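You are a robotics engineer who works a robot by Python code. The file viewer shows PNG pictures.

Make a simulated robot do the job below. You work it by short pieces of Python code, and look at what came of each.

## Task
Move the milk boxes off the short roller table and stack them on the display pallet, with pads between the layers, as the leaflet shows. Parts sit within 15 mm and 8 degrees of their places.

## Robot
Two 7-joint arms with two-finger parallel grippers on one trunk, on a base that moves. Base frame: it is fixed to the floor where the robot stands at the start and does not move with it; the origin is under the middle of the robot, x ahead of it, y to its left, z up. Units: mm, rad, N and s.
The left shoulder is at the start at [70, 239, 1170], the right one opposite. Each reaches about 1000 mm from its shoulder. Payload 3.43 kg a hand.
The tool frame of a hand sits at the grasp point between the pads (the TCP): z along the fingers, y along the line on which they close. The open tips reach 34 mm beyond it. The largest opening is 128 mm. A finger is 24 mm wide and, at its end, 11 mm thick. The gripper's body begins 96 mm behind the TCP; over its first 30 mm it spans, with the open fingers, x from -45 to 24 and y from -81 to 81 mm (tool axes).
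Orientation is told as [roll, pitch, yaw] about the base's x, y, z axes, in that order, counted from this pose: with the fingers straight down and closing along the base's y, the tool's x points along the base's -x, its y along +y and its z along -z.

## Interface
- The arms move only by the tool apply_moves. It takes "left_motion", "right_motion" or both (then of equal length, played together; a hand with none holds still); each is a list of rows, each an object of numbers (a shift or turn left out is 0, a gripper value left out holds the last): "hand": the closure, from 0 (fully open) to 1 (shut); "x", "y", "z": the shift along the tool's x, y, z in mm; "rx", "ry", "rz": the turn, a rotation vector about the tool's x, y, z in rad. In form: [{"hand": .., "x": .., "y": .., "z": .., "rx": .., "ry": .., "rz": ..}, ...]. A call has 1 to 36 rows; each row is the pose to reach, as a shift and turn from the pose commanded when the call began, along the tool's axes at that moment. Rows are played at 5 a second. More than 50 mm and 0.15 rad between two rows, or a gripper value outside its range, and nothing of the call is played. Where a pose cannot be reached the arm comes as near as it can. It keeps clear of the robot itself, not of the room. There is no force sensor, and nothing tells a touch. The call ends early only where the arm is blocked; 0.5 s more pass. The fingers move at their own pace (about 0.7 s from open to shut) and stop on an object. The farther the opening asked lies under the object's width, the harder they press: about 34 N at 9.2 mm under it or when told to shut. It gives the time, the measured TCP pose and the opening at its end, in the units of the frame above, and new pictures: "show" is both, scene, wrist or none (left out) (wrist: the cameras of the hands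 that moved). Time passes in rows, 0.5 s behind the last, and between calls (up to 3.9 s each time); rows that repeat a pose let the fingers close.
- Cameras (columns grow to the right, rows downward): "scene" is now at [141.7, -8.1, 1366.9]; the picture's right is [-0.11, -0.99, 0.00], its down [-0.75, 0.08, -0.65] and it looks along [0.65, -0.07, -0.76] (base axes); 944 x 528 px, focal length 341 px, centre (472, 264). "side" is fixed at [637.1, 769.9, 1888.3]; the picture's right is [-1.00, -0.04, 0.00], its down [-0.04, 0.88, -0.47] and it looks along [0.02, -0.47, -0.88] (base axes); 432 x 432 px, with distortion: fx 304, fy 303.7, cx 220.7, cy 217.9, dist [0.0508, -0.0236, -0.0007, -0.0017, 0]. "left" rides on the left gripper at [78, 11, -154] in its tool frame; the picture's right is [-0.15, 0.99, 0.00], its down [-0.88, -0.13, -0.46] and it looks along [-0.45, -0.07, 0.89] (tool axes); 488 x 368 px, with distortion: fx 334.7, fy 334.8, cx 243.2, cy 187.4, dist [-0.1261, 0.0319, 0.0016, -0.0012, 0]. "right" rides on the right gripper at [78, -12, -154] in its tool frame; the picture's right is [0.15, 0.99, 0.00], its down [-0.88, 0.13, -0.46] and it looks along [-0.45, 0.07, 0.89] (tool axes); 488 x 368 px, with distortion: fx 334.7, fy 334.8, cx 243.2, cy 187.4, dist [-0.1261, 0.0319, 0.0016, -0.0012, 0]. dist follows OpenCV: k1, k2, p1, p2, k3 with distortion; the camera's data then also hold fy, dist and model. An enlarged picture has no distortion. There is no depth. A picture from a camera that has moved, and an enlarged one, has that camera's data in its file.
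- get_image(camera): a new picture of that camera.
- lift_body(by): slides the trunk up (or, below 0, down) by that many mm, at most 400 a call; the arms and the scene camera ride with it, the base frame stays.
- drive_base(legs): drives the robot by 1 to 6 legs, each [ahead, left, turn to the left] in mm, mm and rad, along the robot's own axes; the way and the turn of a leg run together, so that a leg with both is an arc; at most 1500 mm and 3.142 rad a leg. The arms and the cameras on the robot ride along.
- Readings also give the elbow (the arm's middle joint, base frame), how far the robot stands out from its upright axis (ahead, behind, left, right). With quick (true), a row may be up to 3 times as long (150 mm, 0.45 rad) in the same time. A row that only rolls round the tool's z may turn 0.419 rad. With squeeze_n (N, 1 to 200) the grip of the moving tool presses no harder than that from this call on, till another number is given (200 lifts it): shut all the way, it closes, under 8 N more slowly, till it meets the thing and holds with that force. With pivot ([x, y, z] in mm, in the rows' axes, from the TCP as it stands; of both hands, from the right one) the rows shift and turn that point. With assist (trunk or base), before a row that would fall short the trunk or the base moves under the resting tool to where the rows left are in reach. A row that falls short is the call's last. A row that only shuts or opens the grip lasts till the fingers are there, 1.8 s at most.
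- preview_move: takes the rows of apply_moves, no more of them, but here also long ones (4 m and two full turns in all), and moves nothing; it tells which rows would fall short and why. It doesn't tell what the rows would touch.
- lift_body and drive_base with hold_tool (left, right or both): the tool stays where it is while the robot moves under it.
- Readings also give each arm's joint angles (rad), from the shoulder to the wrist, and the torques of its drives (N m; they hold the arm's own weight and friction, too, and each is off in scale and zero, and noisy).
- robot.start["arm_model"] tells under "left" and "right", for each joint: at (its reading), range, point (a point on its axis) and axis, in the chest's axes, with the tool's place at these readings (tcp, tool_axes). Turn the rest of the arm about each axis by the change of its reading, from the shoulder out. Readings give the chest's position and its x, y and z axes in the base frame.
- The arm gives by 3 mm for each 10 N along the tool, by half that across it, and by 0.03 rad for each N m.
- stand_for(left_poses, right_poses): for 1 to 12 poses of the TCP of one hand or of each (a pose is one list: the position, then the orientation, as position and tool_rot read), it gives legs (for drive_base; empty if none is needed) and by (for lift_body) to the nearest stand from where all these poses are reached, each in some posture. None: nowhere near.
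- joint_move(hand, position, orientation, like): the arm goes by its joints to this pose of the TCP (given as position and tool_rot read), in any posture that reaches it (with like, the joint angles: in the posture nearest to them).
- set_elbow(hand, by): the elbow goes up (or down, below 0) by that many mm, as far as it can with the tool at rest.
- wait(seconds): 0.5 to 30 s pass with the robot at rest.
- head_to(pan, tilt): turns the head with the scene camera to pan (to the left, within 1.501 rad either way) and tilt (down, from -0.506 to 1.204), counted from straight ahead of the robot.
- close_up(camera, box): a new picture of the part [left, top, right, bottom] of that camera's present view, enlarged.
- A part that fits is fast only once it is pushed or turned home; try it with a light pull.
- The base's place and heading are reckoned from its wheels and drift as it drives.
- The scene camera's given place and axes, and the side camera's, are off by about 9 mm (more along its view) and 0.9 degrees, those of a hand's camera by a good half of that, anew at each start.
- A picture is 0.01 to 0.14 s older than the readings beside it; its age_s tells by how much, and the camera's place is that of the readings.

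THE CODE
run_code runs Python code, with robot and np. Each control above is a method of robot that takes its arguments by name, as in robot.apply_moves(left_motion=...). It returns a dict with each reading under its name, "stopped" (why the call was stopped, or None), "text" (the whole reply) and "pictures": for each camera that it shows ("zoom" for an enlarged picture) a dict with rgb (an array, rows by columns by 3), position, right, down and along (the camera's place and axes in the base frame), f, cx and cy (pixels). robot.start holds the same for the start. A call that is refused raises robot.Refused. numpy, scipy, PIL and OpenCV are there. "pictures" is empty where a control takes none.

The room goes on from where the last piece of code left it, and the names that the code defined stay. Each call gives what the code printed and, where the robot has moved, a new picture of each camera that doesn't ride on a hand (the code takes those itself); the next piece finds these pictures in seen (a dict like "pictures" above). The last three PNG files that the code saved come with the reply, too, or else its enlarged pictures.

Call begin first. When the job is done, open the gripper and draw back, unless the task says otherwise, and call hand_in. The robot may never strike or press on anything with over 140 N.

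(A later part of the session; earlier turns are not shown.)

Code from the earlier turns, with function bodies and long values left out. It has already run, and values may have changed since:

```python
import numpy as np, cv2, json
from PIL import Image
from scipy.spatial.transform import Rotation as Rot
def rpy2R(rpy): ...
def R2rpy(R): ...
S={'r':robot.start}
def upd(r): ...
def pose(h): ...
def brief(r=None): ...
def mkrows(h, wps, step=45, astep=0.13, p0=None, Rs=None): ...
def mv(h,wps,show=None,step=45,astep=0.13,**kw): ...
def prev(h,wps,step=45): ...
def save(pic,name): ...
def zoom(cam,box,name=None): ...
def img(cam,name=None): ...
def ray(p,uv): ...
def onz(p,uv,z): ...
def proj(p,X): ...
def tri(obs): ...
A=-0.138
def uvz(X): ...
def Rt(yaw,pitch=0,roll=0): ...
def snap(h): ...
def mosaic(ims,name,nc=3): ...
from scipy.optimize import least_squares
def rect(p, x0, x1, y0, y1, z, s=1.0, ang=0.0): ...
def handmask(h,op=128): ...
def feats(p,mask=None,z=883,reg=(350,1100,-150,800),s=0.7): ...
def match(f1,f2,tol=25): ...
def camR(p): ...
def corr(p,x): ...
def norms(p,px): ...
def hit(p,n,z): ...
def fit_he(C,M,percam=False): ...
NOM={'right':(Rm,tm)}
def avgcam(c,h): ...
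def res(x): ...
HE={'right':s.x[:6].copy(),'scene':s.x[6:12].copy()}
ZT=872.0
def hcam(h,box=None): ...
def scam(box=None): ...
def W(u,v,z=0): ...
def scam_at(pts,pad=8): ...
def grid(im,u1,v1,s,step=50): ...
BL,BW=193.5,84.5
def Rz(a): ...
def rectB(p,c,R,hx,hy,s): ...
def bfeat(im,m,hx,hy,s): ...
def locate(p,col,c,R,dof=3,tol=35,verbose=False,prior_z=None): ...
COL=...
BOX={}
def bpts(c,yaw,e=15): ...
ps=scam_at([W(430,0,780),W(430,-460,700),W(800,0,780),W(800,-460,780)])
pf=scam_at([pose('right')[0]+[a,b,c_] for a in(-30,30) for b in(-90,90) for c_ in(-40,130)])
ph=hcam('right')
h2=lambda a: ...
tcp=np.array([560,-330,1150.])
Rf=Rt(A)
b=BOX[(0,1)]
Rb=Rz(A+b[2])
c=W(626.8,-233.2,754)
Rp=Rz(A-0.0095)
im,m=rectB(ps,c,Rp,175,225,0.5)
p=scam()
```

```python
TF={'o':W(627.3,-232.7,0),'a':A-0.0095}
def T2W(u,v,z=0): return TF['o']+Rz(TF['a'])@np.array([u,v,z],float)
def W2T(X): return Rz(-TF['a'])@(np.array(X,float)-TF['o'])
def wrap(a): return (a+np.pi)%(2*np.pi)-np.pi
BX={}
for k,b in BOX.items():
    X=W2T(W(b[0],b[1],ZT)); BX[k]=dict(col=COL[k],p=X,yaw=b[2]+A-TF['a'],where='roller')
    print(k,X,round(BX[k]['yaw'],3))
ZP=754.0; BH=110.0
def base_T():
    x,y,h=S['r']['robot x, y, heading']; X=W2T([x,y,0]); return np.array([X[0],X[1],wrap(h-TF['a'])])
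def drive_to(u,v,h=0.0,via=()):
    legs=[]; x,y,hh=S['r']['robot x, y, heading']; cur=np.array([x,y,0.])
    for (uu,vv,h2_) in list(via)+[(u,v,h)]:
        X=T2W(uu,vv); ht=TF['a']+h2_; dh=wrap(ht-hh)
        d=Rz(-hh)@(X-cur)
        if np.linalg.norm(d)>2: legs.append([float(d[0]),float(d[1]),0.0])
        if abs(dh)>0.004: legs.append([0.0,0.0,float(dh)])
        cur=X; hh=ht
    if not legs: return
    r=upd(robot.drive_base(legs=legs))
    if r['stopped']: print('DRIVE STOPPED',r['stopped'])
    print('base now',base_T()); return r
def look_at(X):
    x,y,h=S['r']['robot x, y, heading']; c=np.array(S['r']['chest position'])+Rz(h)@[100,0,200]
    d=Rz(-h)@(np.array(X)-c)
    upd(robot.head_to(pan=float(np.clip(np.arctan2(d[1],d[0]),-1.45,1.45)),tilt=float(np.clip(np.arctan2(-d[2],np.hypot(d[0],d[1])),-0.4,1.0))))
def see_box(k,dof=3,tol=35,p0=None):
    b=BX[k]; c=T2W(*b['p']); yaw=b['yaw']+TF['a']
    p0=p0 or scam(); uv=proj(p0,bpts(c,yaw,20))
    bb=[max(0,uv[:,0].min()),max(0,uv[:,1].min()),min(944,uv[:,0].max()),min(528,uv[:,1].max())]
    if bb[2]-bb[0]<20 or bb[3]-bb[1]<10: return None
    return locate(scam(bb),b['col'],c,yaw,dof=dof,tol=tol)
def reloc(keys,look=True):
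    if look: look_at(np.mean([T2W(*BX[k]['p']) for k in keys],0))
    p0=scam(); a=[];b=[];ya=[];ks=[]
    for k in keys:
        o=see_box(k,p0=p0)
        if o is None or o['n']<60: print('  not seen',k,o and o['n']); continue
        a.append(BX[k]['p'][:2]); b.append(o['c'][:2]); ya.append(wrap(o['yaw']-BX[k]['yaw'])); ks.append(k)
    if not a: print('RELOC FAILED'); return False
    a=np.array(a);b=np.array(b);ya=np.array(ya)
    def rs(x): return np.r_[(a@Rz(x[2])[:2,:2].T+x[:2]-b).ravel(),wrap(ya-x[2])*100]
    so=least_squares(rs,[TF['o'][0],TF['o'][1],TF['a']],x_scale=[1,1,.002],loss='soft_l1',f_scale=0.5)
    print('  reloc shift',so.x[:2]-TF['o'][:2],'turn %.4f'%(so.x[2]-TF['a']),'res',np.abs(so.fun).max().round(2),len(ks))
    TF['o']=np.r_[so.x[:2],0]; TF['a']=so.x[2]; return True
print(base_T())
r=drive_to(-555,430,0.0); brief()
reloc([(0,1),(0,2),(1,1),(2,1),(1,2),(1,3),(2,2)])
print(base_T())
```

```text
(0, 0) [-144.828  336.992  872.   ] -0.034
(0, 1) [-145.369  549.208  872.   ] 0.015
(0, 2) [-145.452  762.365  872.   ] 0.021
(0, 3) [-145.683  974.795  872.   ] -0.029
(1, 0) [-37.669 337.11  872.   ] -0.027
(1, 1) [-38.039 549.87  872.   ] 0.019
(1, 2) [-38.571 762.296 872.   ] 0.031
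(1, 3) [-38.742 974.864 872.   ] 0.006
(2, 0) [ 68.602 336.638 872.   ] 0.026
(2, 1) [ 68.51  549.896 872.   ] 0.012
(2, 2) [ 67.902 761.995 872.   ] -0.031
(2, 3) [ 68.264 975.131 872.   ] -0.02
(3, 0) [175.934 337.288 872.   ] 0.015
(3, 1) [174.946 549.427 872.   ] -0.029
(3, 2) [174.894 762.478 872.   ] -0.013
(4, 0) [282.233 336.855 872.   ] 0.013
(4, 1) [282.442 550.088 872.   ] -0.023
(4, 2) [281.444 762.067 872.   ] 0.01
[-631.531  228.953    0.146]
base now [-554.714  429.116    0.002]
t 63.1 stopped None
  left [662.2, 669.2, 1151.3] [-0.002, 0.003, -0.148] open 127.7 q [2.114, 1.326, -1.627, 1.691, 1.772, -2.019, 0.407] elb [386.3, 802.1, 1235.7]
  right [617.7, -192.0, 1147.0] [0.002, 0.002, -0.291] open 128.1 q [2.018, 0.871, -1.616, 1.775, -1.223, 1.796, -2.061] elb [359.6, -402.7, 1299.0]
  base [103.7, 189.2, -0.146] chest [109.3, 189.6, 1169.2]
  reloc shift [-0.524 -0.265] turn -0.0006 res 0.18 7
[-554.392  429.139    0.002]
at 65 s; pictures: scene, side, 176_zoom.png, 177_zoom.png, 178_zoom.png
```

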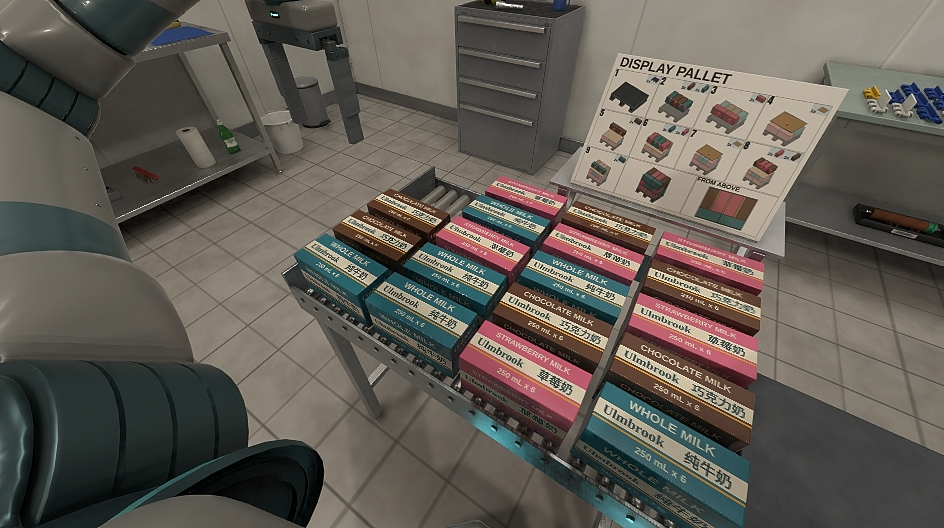

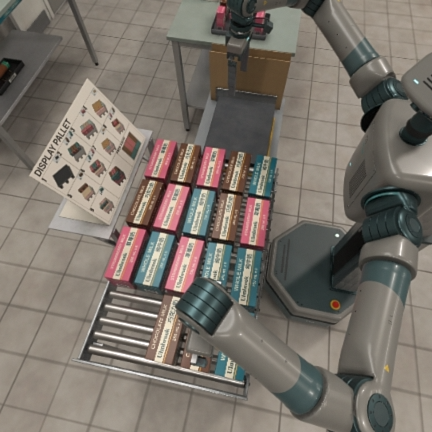

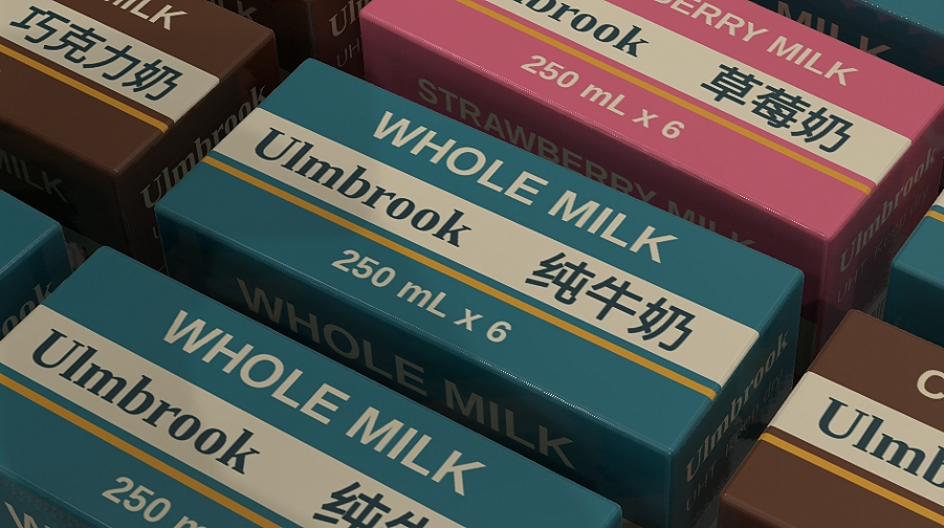

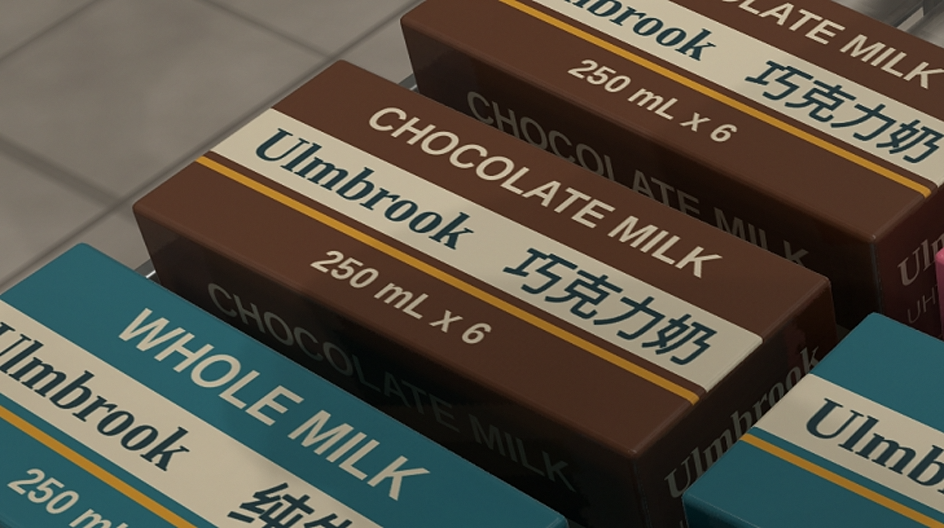

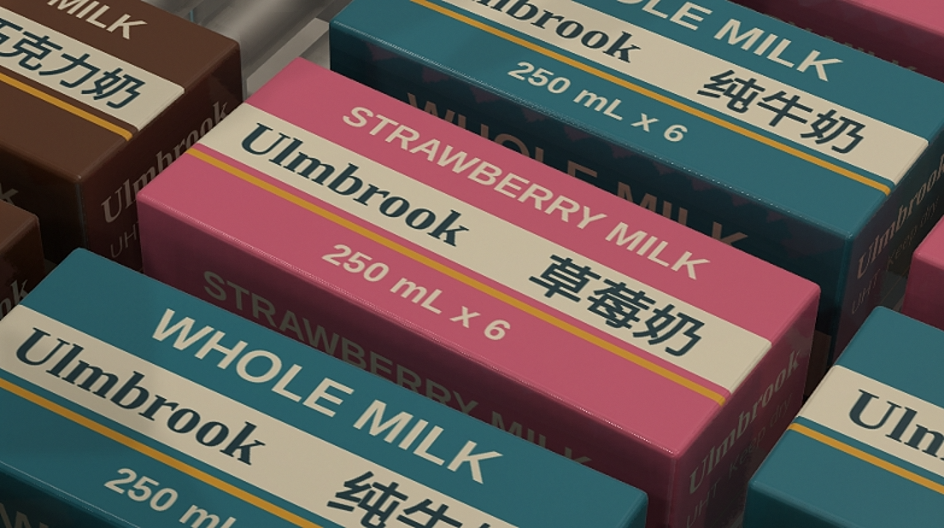

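```python
pl=scam([690,178,770,234]); save(pl,'a.png')
look_at(T2W(520,450,980))
p=scam(); 
pl2=scam_at([T2W(460,250,860),T2W(460,680,860),T2W(560,250,1100),T2W(560,680,1100)]); save(pl2,'b.png')
```

```text
at 66 s; pictures: scene, side, a.png, b.png
```

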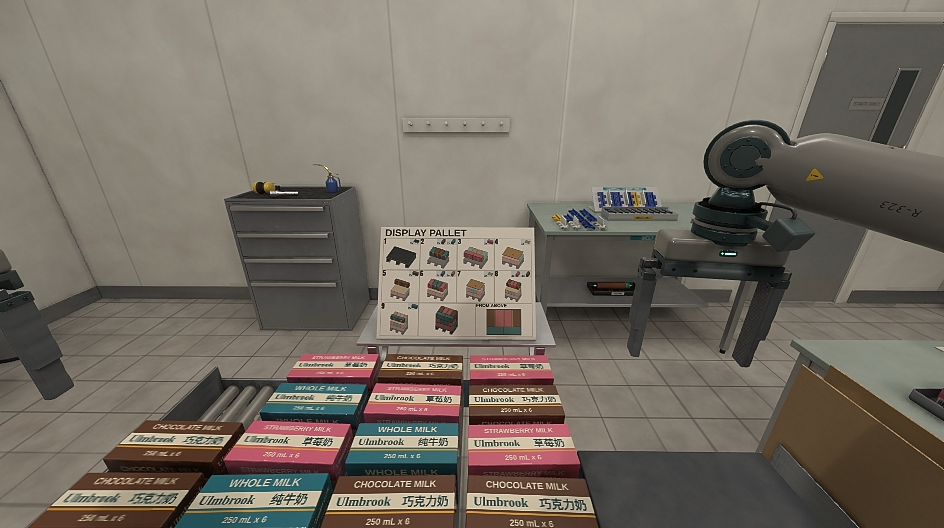

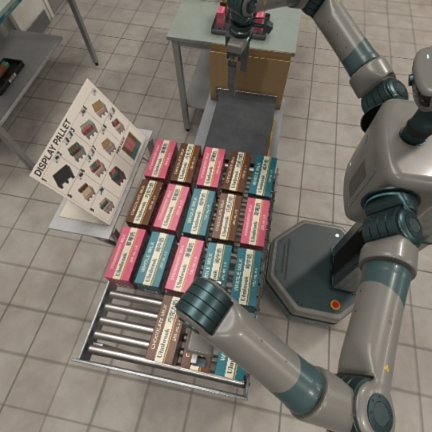

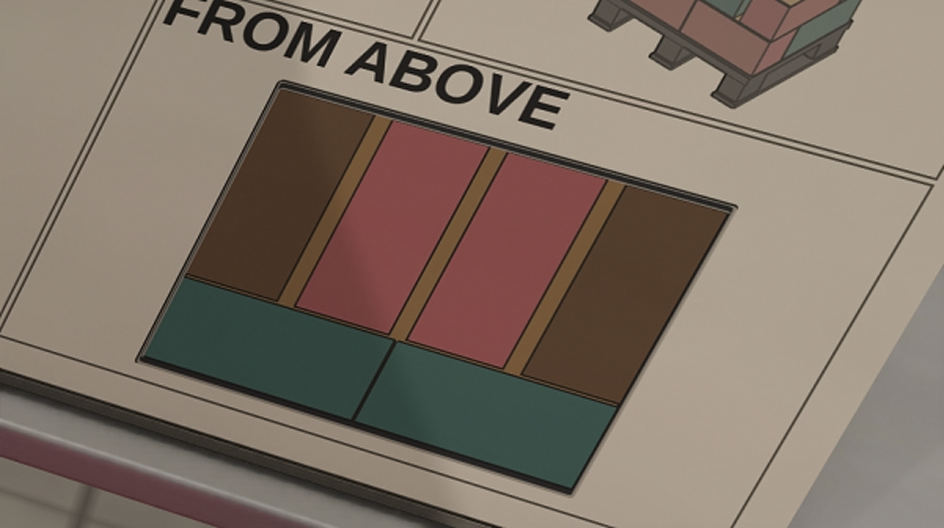

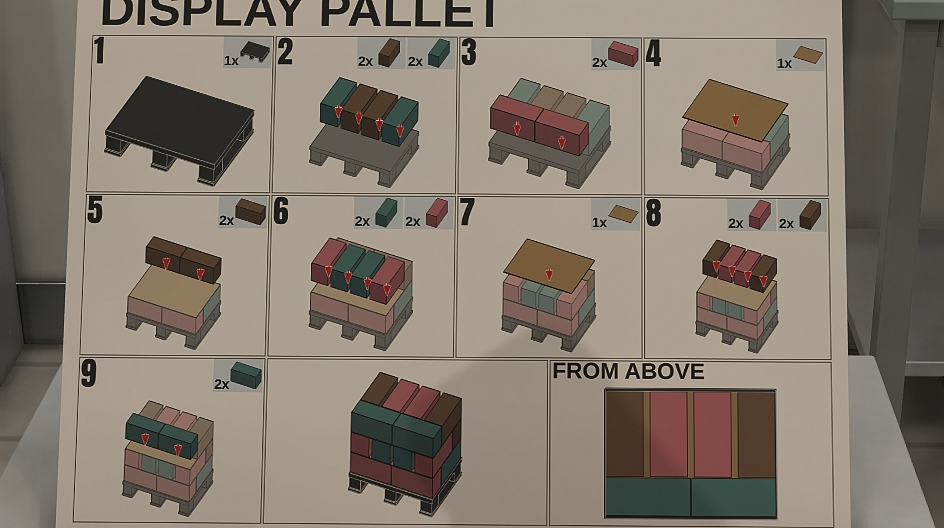

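```python
src=np.float32([(279,80),(738,207),(572,495),(135,361)]); dst=np.float32([(40,40),(840,40),(840,640),(40,640)])
im=cv2.warpPerspective(pl['rgb'],cv2.getPerspectiveTransform(src,dst),(880,680),flags=cv2.INTER_CUBIC)
def rc(im,u,v,du,dv): cv2.rectangle(im,(int(440-2*(v+dv/2)),int(340-2*(u+du/2))),(int(440-2*(v-dv/2)),int(340-2*(u-du/2))),(0,255,0),1)
for v in(-153.25,-51.1,51.1,153.25): rc(im,44.25,v,BL,BW)
for v in(-98.75,98.75): rc(im,-98.75,v,BW,BL)
Image.fromarray(im).save('a.png')
def RT(yaw): return Rt(TF['a']+yaw)
for nm,p,y in [('00',(-145,337,1010),-np.pi/2),('00',(-145,337,872),-np.pi/2),('21',(68,550,1010),-np.pi/2),('21',(68,550,872),-np.pi/2),('01',(-145,549,872),-np.pi/2),('pl',(44,-153,864),0),('pl',(44,153,864),0),('pl',(-110,99,864),-np.pi/2),('pl',(-110,-99,864),-np.pi/2),('push',(-165,-99,820),0)]:
    print(nm,p,prev('right',[(T2W(p[0],p[1],1100),RT(y)),(T2W(*p),None)]))
```

```text
00 (-145, 337, 1010) every row is in reach
00 (-145, 337, 872) every row is in reach
21 (68, 550, 1010) every row is in reach
21 (68, 550, 872) every row is in reach
01 (-145, 549, 872) every row is in reach
pl (44, -153, 864) every row is in reach
pl (44, 153, 864) every row is in reach
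pl (-110, 99, 864) every row is in reach
pl (-110, -99, 864) every row is in reach
push (-165, -99, 820) every row is in reach
at 66 s; pictures: scene, side, a.png
```

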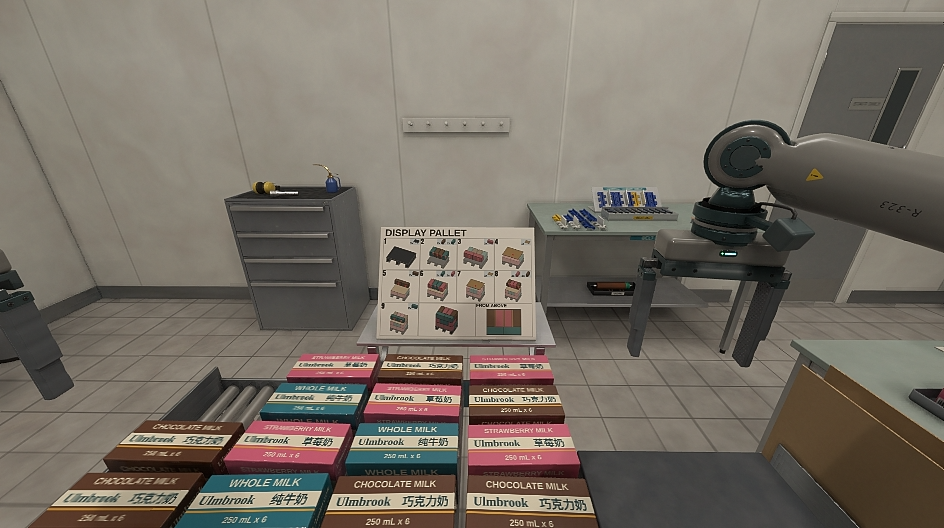

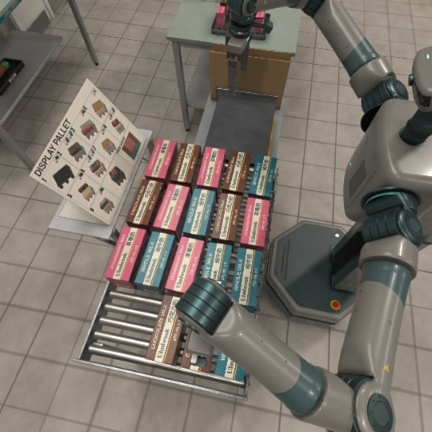

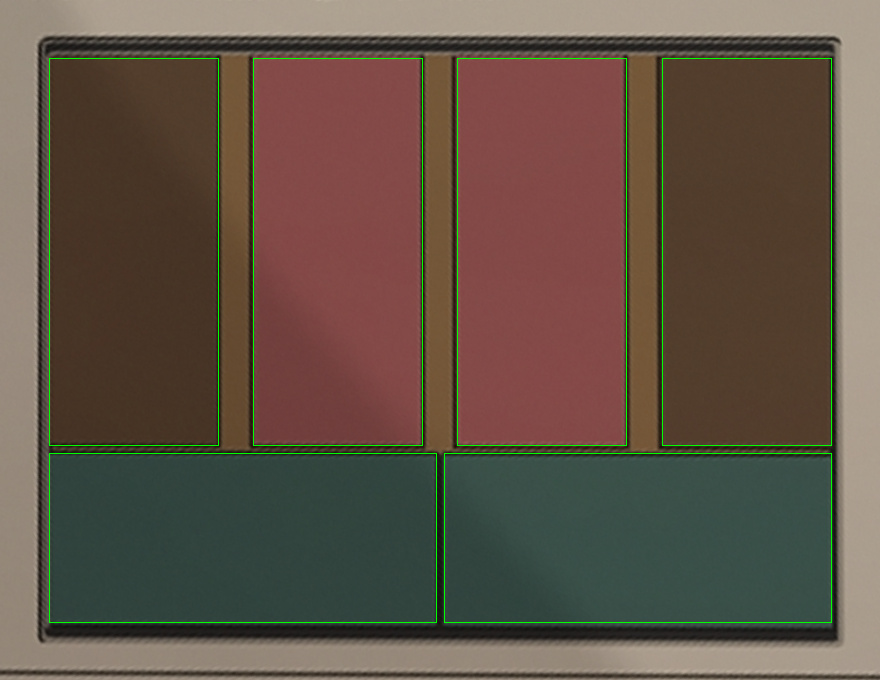

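```python
RBT=np.array([[0,1,0],[1,0,0],[0,0,-1.]])
def G(op): return float(np.clip(1-op/128,0,1))
def tcam(h='right',c=None):
    c=dict(c or robot.get_image(camera=h)['pictures'][h]); Rm,tm=NOM[h]
    c['position']=tm.copy(); c['right'],c['down'],c['along']=Rm.T
    return corr(c,HE[h])
def box_in_tool(col,z,dof=6,h='right',tol=25):
    p=tcam(h); o=locate(p,col,[0,0,z],RBT,dof=dof,tol=tol)
    if o is None: return None,p
    o['rv']=Rot.from_matrix(o['R']@RBT.T).as_rotvec()
    return o,p
def rel(h,rows,**kw):
    r=upd(robot.apply_moves(**{h+'_motion':rows},**kw))
    if r['stopped']: print('STOPPED',r['stopped'])
    return r
def relT(h,d,step=45,hand=None,rot=None,**kw):
    # shift d in table axes, from the commanded pose
    p,R=pose(h); dl=R.T@(Rz(TF['a'])@np.array(d,float)); n=max(1,int(np.ceil(np.linalg.norm(dl)/step)))
    rv=np.zeros(3) if rot is None else R.T@(Rz(TF['a'])@np.array(rot,float))
    rows=[dict(zip(('x','y','z','rx','ry','rz'),map(float,np.r_[dl,rv]*i/n))) for i in range(1,n+1)]
    if hand is not None:
        for r_ in rows: r_['hand']=hand
    return rel(h,rows,**kw)
def tp(h='right'):
    p,R=pose(h); e=R2rpy(Rz(-TF['a'])@R); return np.r_[W2T(p),e]
def go(h,wps,**kw):
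    t=prev(h,wps)
    if 'every row is in reach' not in t: raise RuntimeError(t)
    r=mv(h,wps,**kw)
    if r['stopped']: raise RuntimeError(r['stopped'])
    return r
def hover(k,zc,op=96):
    b=BX[k]; cur=tp(); R=RT(b['yaw']-np.pi/2); u,v,z=b['p']
    w=[]
    if cur[2]<zc-5: w.append((T2W(cur[0],cur[1],zc),None))
    w+=[(T2W(u,v,zc),R,G(op)),(T2W(u,v,z+52),R,G(op),35)]
    go('right',w); upd(robot.wait(seconds=0.5))
    o,p=box_in_tool(b['col'],52)
    print('hover',tp(),'open',S['r']['right_opening'],'box in tool',o['c'],o['rv'],o['n'],round(o['rms'],2))
    return o,p
look_at(T2W(-50,250,850))
o,p=hover((0,0),1050); save(p,'a.png')
```

```text
hover [-143.592  336.946  924.8      0.       0.001   -1.603] open 96.0 box in tool [ 0.051 -0.893 52.216] [ 0.001 -0.002  0.002] 276 0.18
at 71 s; pictures: scene, side, a.png
```

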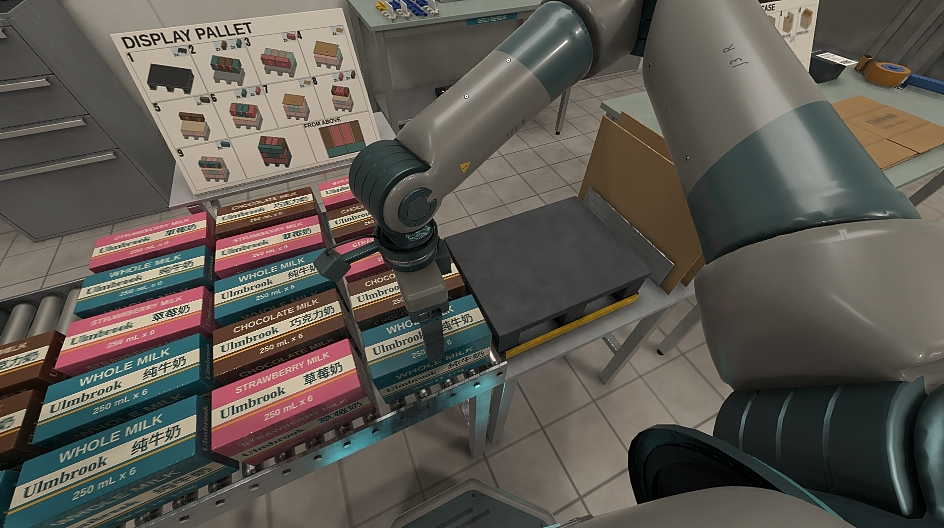

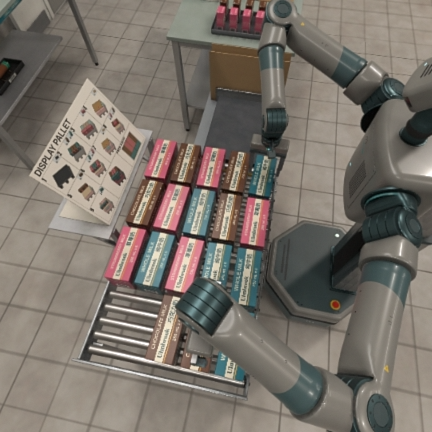

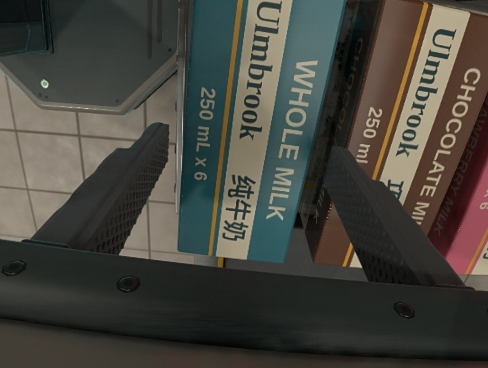

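```python
def grasp(k,o,depth=3):
    c=o['c']; rz=float(o['rv'][2])
    assert abs(c[0])<12 and abs(c[1])<12 and abs(c[2]-52)<6 and abs(rz)<0.08
    base=dict(x=float(c[0]),y=float(c[1]),rz=rz)
    rows=[dict(base,z=0.),dict(base,z=8.)]+[dict(base,z=float(z)) for z in np.linspace(20,c[2]+depth,4)]
    r=rel('right',rows); assert not r['stopped']
    o2,_=box_in_tool(BX[k]['col'],-depth); print('down',tp(),o2['c'],o2['rv'])
    r=rel('right',[dict(hand=1.0)]*2); print('open',r['right_opening'])
    o2,_=box_in_tool(BX[k]['col'],-depth); print('gripped',tp(),o2['c'],o2['rv'])
    r=relT('right',[0,0,30],step=12)
    o2,p=box_in_tool(BX[k]['col'],-depth); print('lifted',tp(),o2['c'],o2['rv'],'open',r['right_opening'])
    return o2,p
o2,p=grasp((0,0),o); save(p,'a.png')
upd(robot.wait(seconds=2))
o2,p=box_in_tool('T',-3); print(tp(),o2['c'],o2['rv'])
```

```text
down [-144.764  336.67   867.6      0.       0.001   -1.603] [-0.316  0.172 -3.184] [-0.001 -0.002  0.002]
open 86.1
gripped [-144.636  336.487  867.7      0.       0.001   -1.603] [-0.247 -0.953 -3.065] [-0.    -0.001  0.002]
lifted [-143.642  335.928  899.8     -0.002    0.001   -1.603] [-0.238 -0.954 -3.109] [-0.001 -0.     0.002] open 86.1
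[-143.771  336.111  899.6     -0.002    0.001   -1.603] [-0.234 -0.96  -3.126] [-0.001 -0.     0.002]
at 77 s; pictures: scene, side, a.png
```

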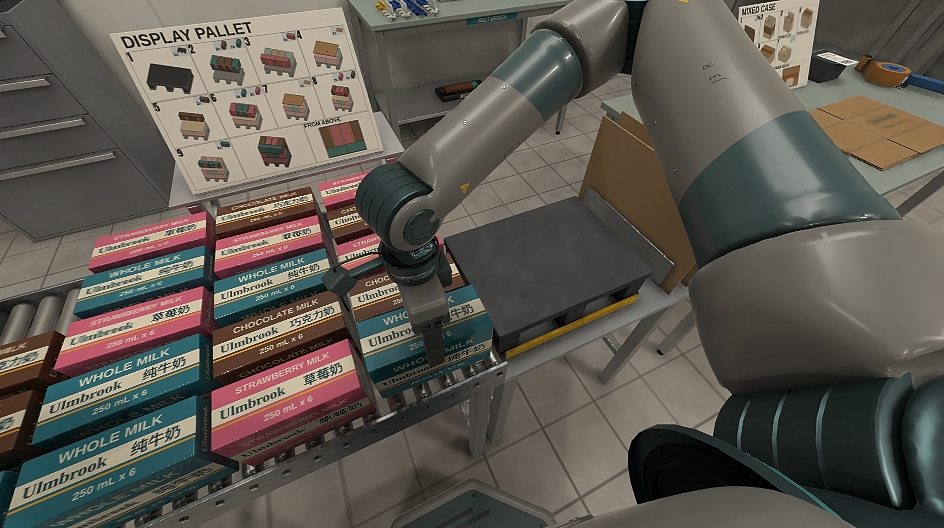

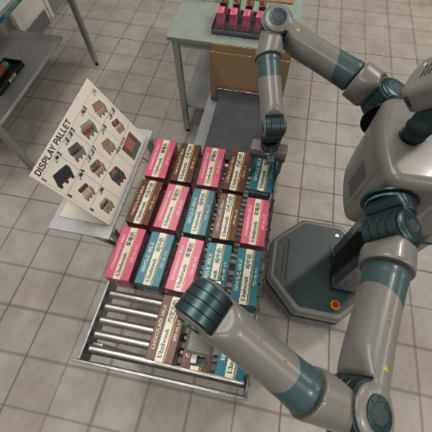

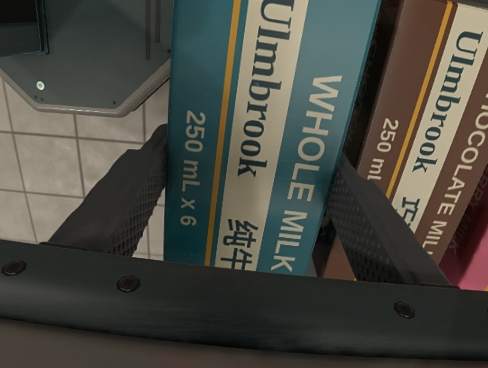

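```python
YC=-0.95
def tool_for(u,v,ztop,byaw,o):
    Rb=Rz(TF['a']+byaw); R=Rb@o['R'].T
    return T2W(u,v,ztop)-R@o['c'],R
def held_scene(col,o,dof=4):
    p,R=pose('right'); c=p+R@o['c']; Rb=R@o['R']; yaw=np.arctan2(Rb[1,0],Rb[0,0])
    pc=scam_at(bpts(c,yaw,25),2); m=locate(pc,col,c,Rb,dof=dof,tol=20)
    pred=np.r_[W2T(c),wrap(yaw-TF['a'])]
    if m is None: print('  held: by arm',pred,'scene: none'); return pred,None,pc
    meas=np.r_[W2T(m['c']),wrap(m['yaw']-TF['a'])]
    print('  held: by arm',pred,'scene',meas,m['n'],round(m['rms'],2))
    return pred,(meas if m['n']>=40 else None),pc
def carry(k,tgt,zc,hov,via=()):
    u,v,zt,by=tgt; col=BX[k]['col']
    cur=tp()
    if cur[2]<zc-8: relT('right',[0,0,zc-cur[2]],step=30)
    o,_=box_in_tool(col,-3)
    P,R=tool_for(u,v,zc+3,by,o)
    go('right',[(T2W(*w),None) for w in via]+[(P,R)],step=40,astep=0.12)
    o,_=box_in_tool(col,-3); print('  in hand',o['c'],o['rv'],S['r']['right_opening'])
    P,R=tool_for(u,v,zt+hov,by,o)
    go('right',[(P,R)],step=30); upd(robot.wait(seconds=0.5))
    return o
look_at(T2W(0,0,870))
tgt=(44.5,-155.25,ZP+BH,np.pi/2)
o=carry((0,0),tgt,1010,25)
pred,meas,pc=held_scene('T',o); save(pc,'a.png'); brief()
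```

```text
in hand [-0.292 -0.963 -3.155] [-0.001  0.     0.002] 86.1
  held: by arm [  45.137 -156.496  889.156    1.57 ] scene [  44.215 -156.598  888.796    1.57 ] 179 0.2
t 86.1 stopped None
  left [660.2, 666.6, 1152.6] [-0.001, 0.005, -0.149] open 127.7 q [2.194, 1.318, -1.707, 1.681, 1.789, -2.016, 0.401] elb [386.9, 798.7, 1239.8]
  right [610.2, -477.5, 886.0] [-0.002, 0.001, -0.147] open 86.1 q [1.775, 1.168, -1.974, 1.412, -1.461, 1.372, -2.923] elb [273.7, -468.5, 1187.2]
  base [103.8, 189.2, -0.146] chest [110.2, 185.2, 1160.5]
at 86 s; pictures: scene, side, a.png
```

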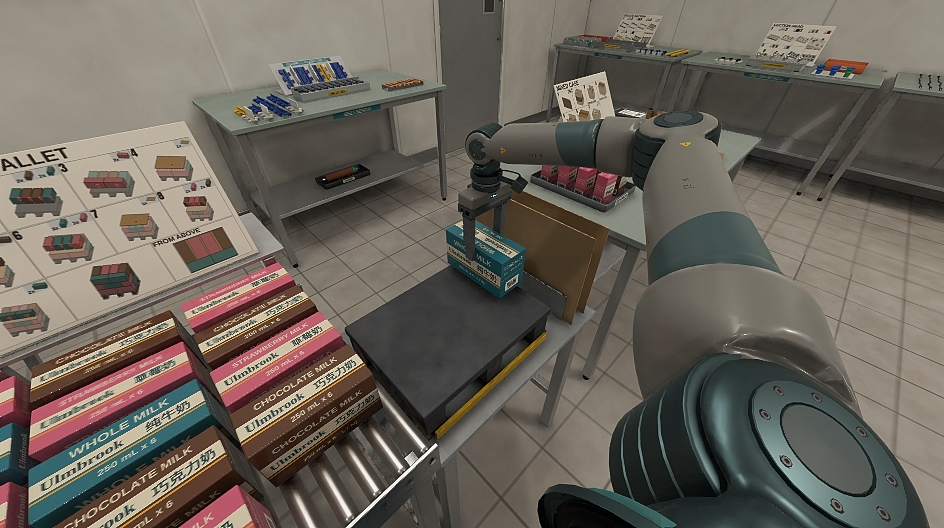

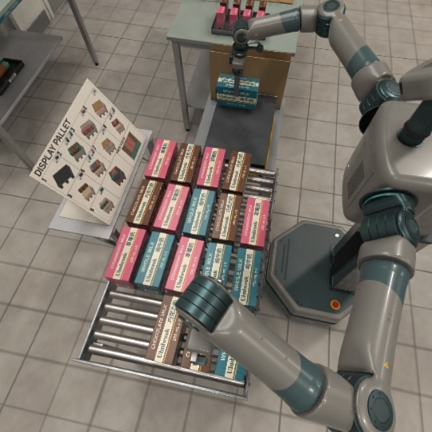

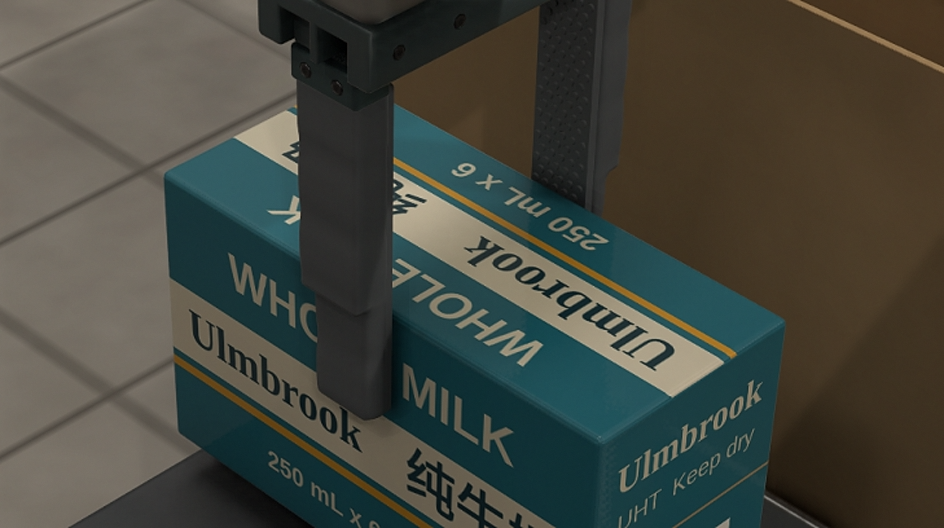

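```python
d=np.array(tgt[:3])-meas[:3]
relT('right',[d[0],d[1],d[2]+5],step=10)
for i in range(4):
    pred,meas,pc=held_scene('T',o); o_,_=box_in_tool('T',-3); print(i,o_['c'],o_['rv'],S['r']['right_joint torques'])
    if i<3: relT('right',[0,0,-2])
save(pc,'a.png')
```

```text
held: by arm [  46.572 -155.277  870.254    1.57 ] scene [  44.362 -154.472  870.32     1.57 ] 177 0.25
0 [-0.264 -0.968 -3.129] [-0.001 -0.001  0.002] [27.4, -5.98, 13.93, -0.08, -0.31, -0.39, 0.25]
  held: by arm [  46.443 -155.094  870.254    1.57 ] scene [  44.067 -154.079  870.504    1.57 ] 175 0.22
1 [-0.279 -0.963 -3.103] [-0.002 -0.001  0.001] [23.95, -4.84, 12.04, -0.67, -0.05, -0.28, 0.41]
  held: by arm [  46.393 -154.798  870.255    1.57 ] scene [  44.524 -154.361  870.022    1.571] 167 0.21
2 [-0.283 -0.97  -3.092] [-0.    -0.001  0.002] [22.49, -4.32, 11.26, 0.41, 0.27, -0.87, -0.17]
  held: by arm [  46.523 -154.98   870.455    1.572] scene [  44.725 -154.369  869.891    1.572] 183 0.22
3 [-0.281 -0.966 -3.103] [-0.001 -0.001  0.001] [19.9, -6.6, 10.9, -0.45, 0.17, -0.38, 0.51]
at 88 s; pictures: scene, side, a.png
```

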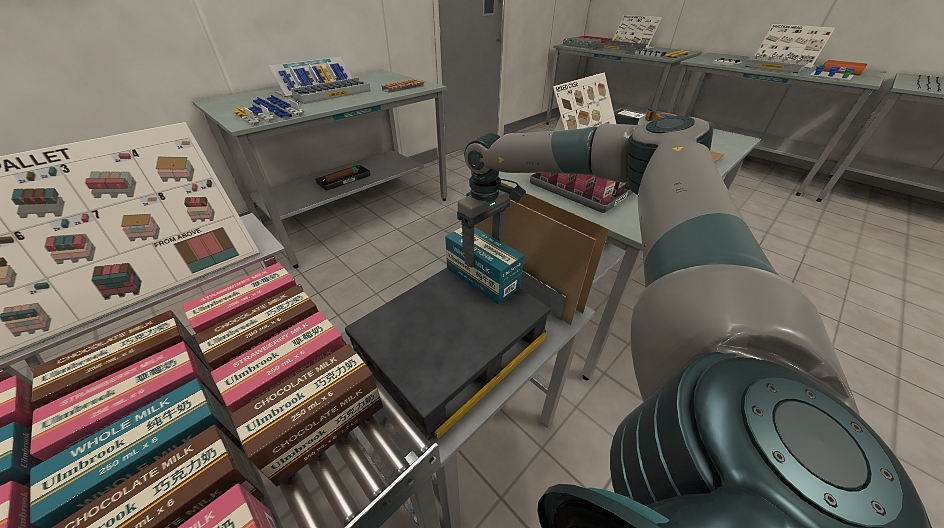

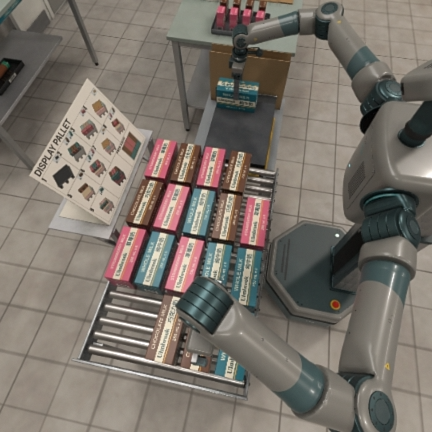

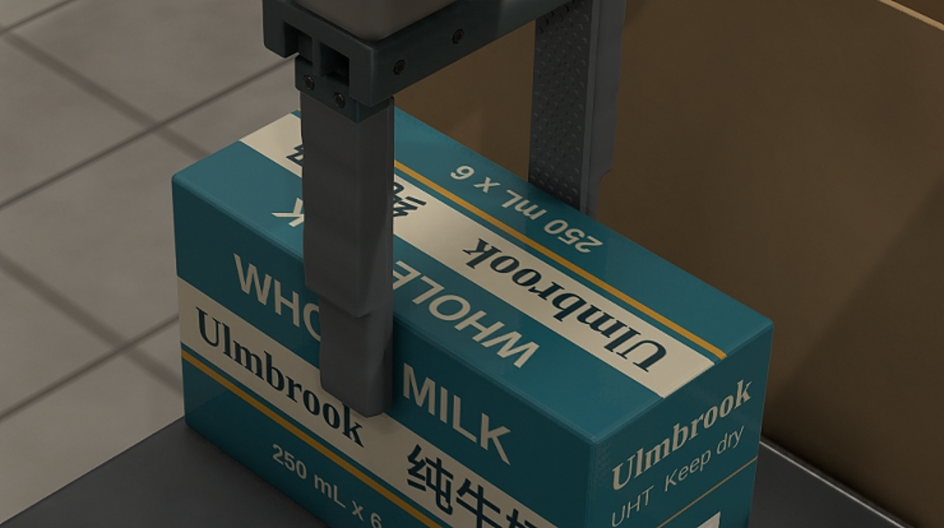

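```python
def release(k,tgt,op=91.5,up=55):
    r=rel('right',[dict(hand=G(op))]*2); print('  released',tp(),r['right_opening'])
    relT('right',[0,0,up],step=14)
    o,p=box_in_tool(BX[k]['col'],up-3)
    P,R=pose('right'); c=P+R@o['c']; Rb=R@o['R']
    BX[k].update(p=W2T(c),yaw=wrap(np.arctan2(Rb[1,0],Rb[0,0])-TF['a']),where='pallet')
    m=see_box(k,dof=4,tol=15)
    print('  placed: hand',BX[k]['p'],round(BX[k]['yaw'],3),'tilt',o['rv'][:2])
    if m and m['n']>=60:
        BX[k].update(p=W2T(m['c']),yaw=wrap(m['yaw']-TF['a'])); print('  placed: scene',BX[k]['p'],round(BX[k]['yaw'],3),m['n'])
    print('  error',BX[k]['p']-tgt[:3],round(wrap(BX[k]['yaw']-tgt[3]),3))
    return p
relT('right',[0,0,4])
p=release((0,0),tgt); save(p,'a.png')
b=BX[(0,0)]; Rb=Rz(TF['a']+b['yaw']); c=T2W(*b['p'])
p=scam_at([c+Rb@[43,a,z] for a in(-130,130) for z in (10,-150)])
Rp=np.stack([Rb[:,2],-Rb[:,1],Rb[:,0]],1)
im,m=rectB(p,c+Rb@[43,0,-70],Rp,90,120,0.25)
for zz in range(-160,21,10):
    y=int((20-zz)*4); cv2.line(im,(0,y),(20,y),(0,255,0),1); cv2.putText(im,str(zz),(22,y+4),0,0.4,(0,255,0),1)
Image.fromarray(im).save('b.png')
```

```text
released [  45.795 -154.488  863.      -0.       0.001    0.003] 91.8
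  placed: hand [  46.613 -155.846  869.588] 1.573 tilt [-0.002 -0.001]
  placed: scene [  44.35  -153.8    870.301] 1.572 184
  error [-0.15   1.45   6.301] 0.001
at 92 s; pictures: scene, side, a.png, b.png
```

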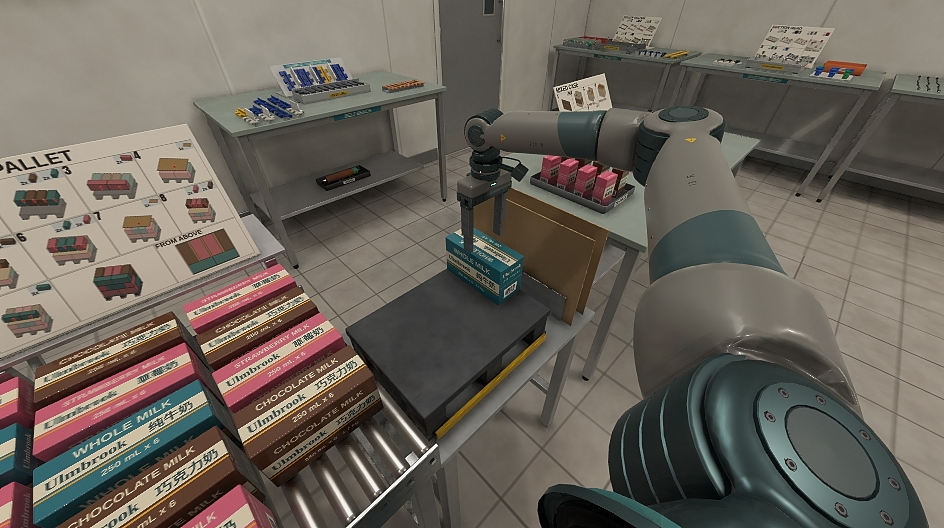

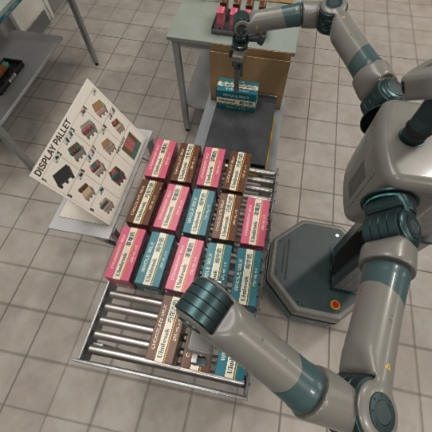

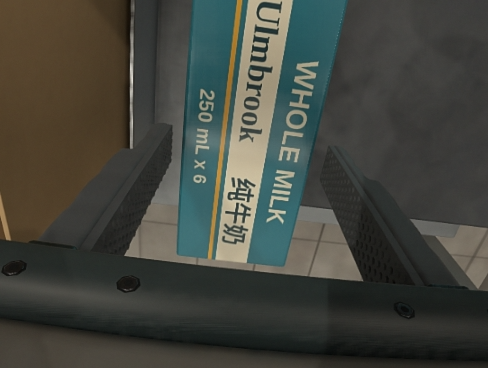

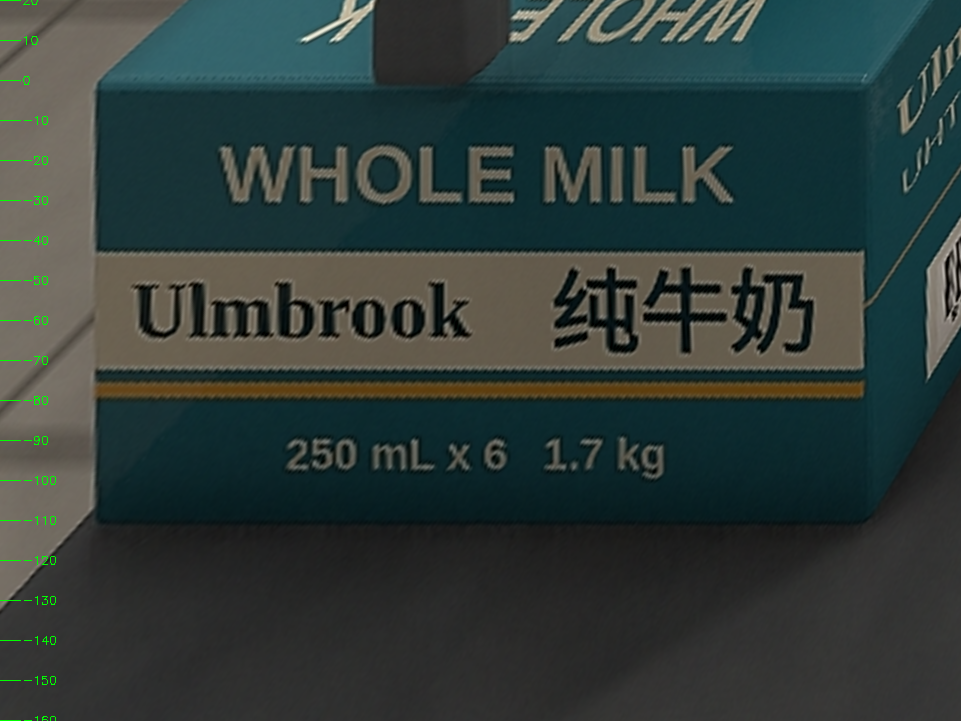

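```python
views=[]
go('right',[(T2W(44,-155,1000),None),(T2W(-90,90,1000),RT(0))]); upd(robot.wait(seconds=0.5)); views.append(hcam('right'))
go('right',[(T2W(80,60,1000),RT(-np.pi/2))]); upd(robot.wait(seconds=0.5)); views.append(hcam('right'))
go('right',[(T2W(-90,-130,1000),RT(-np.pi/2))]); upd(robot.wait(seconds=0.5)); views.append(hcam('right'))
go('right',[(T2W(-40,-130,1150),RT(-np.pi/2))]); upd(robot.wait(seconds=0.5)); views.append(hcam('right'))
views.append(scam_at([T2W(a,b,759) for a in(-160,160) for b in(-210,210)])); views.append(ps)
ims=[]
for p in views:
    im,m=rectB(p,T2W(0,0,759),Rz(TF['a']),170,220,2/3)
    cv2.rectangle(im,(30,30),(630,480),(0,255,0),1); ims.append(im)
mosaic(ims,'a.png',2)
```

```text
at 104 s; pictures: scene, side, a.png
```

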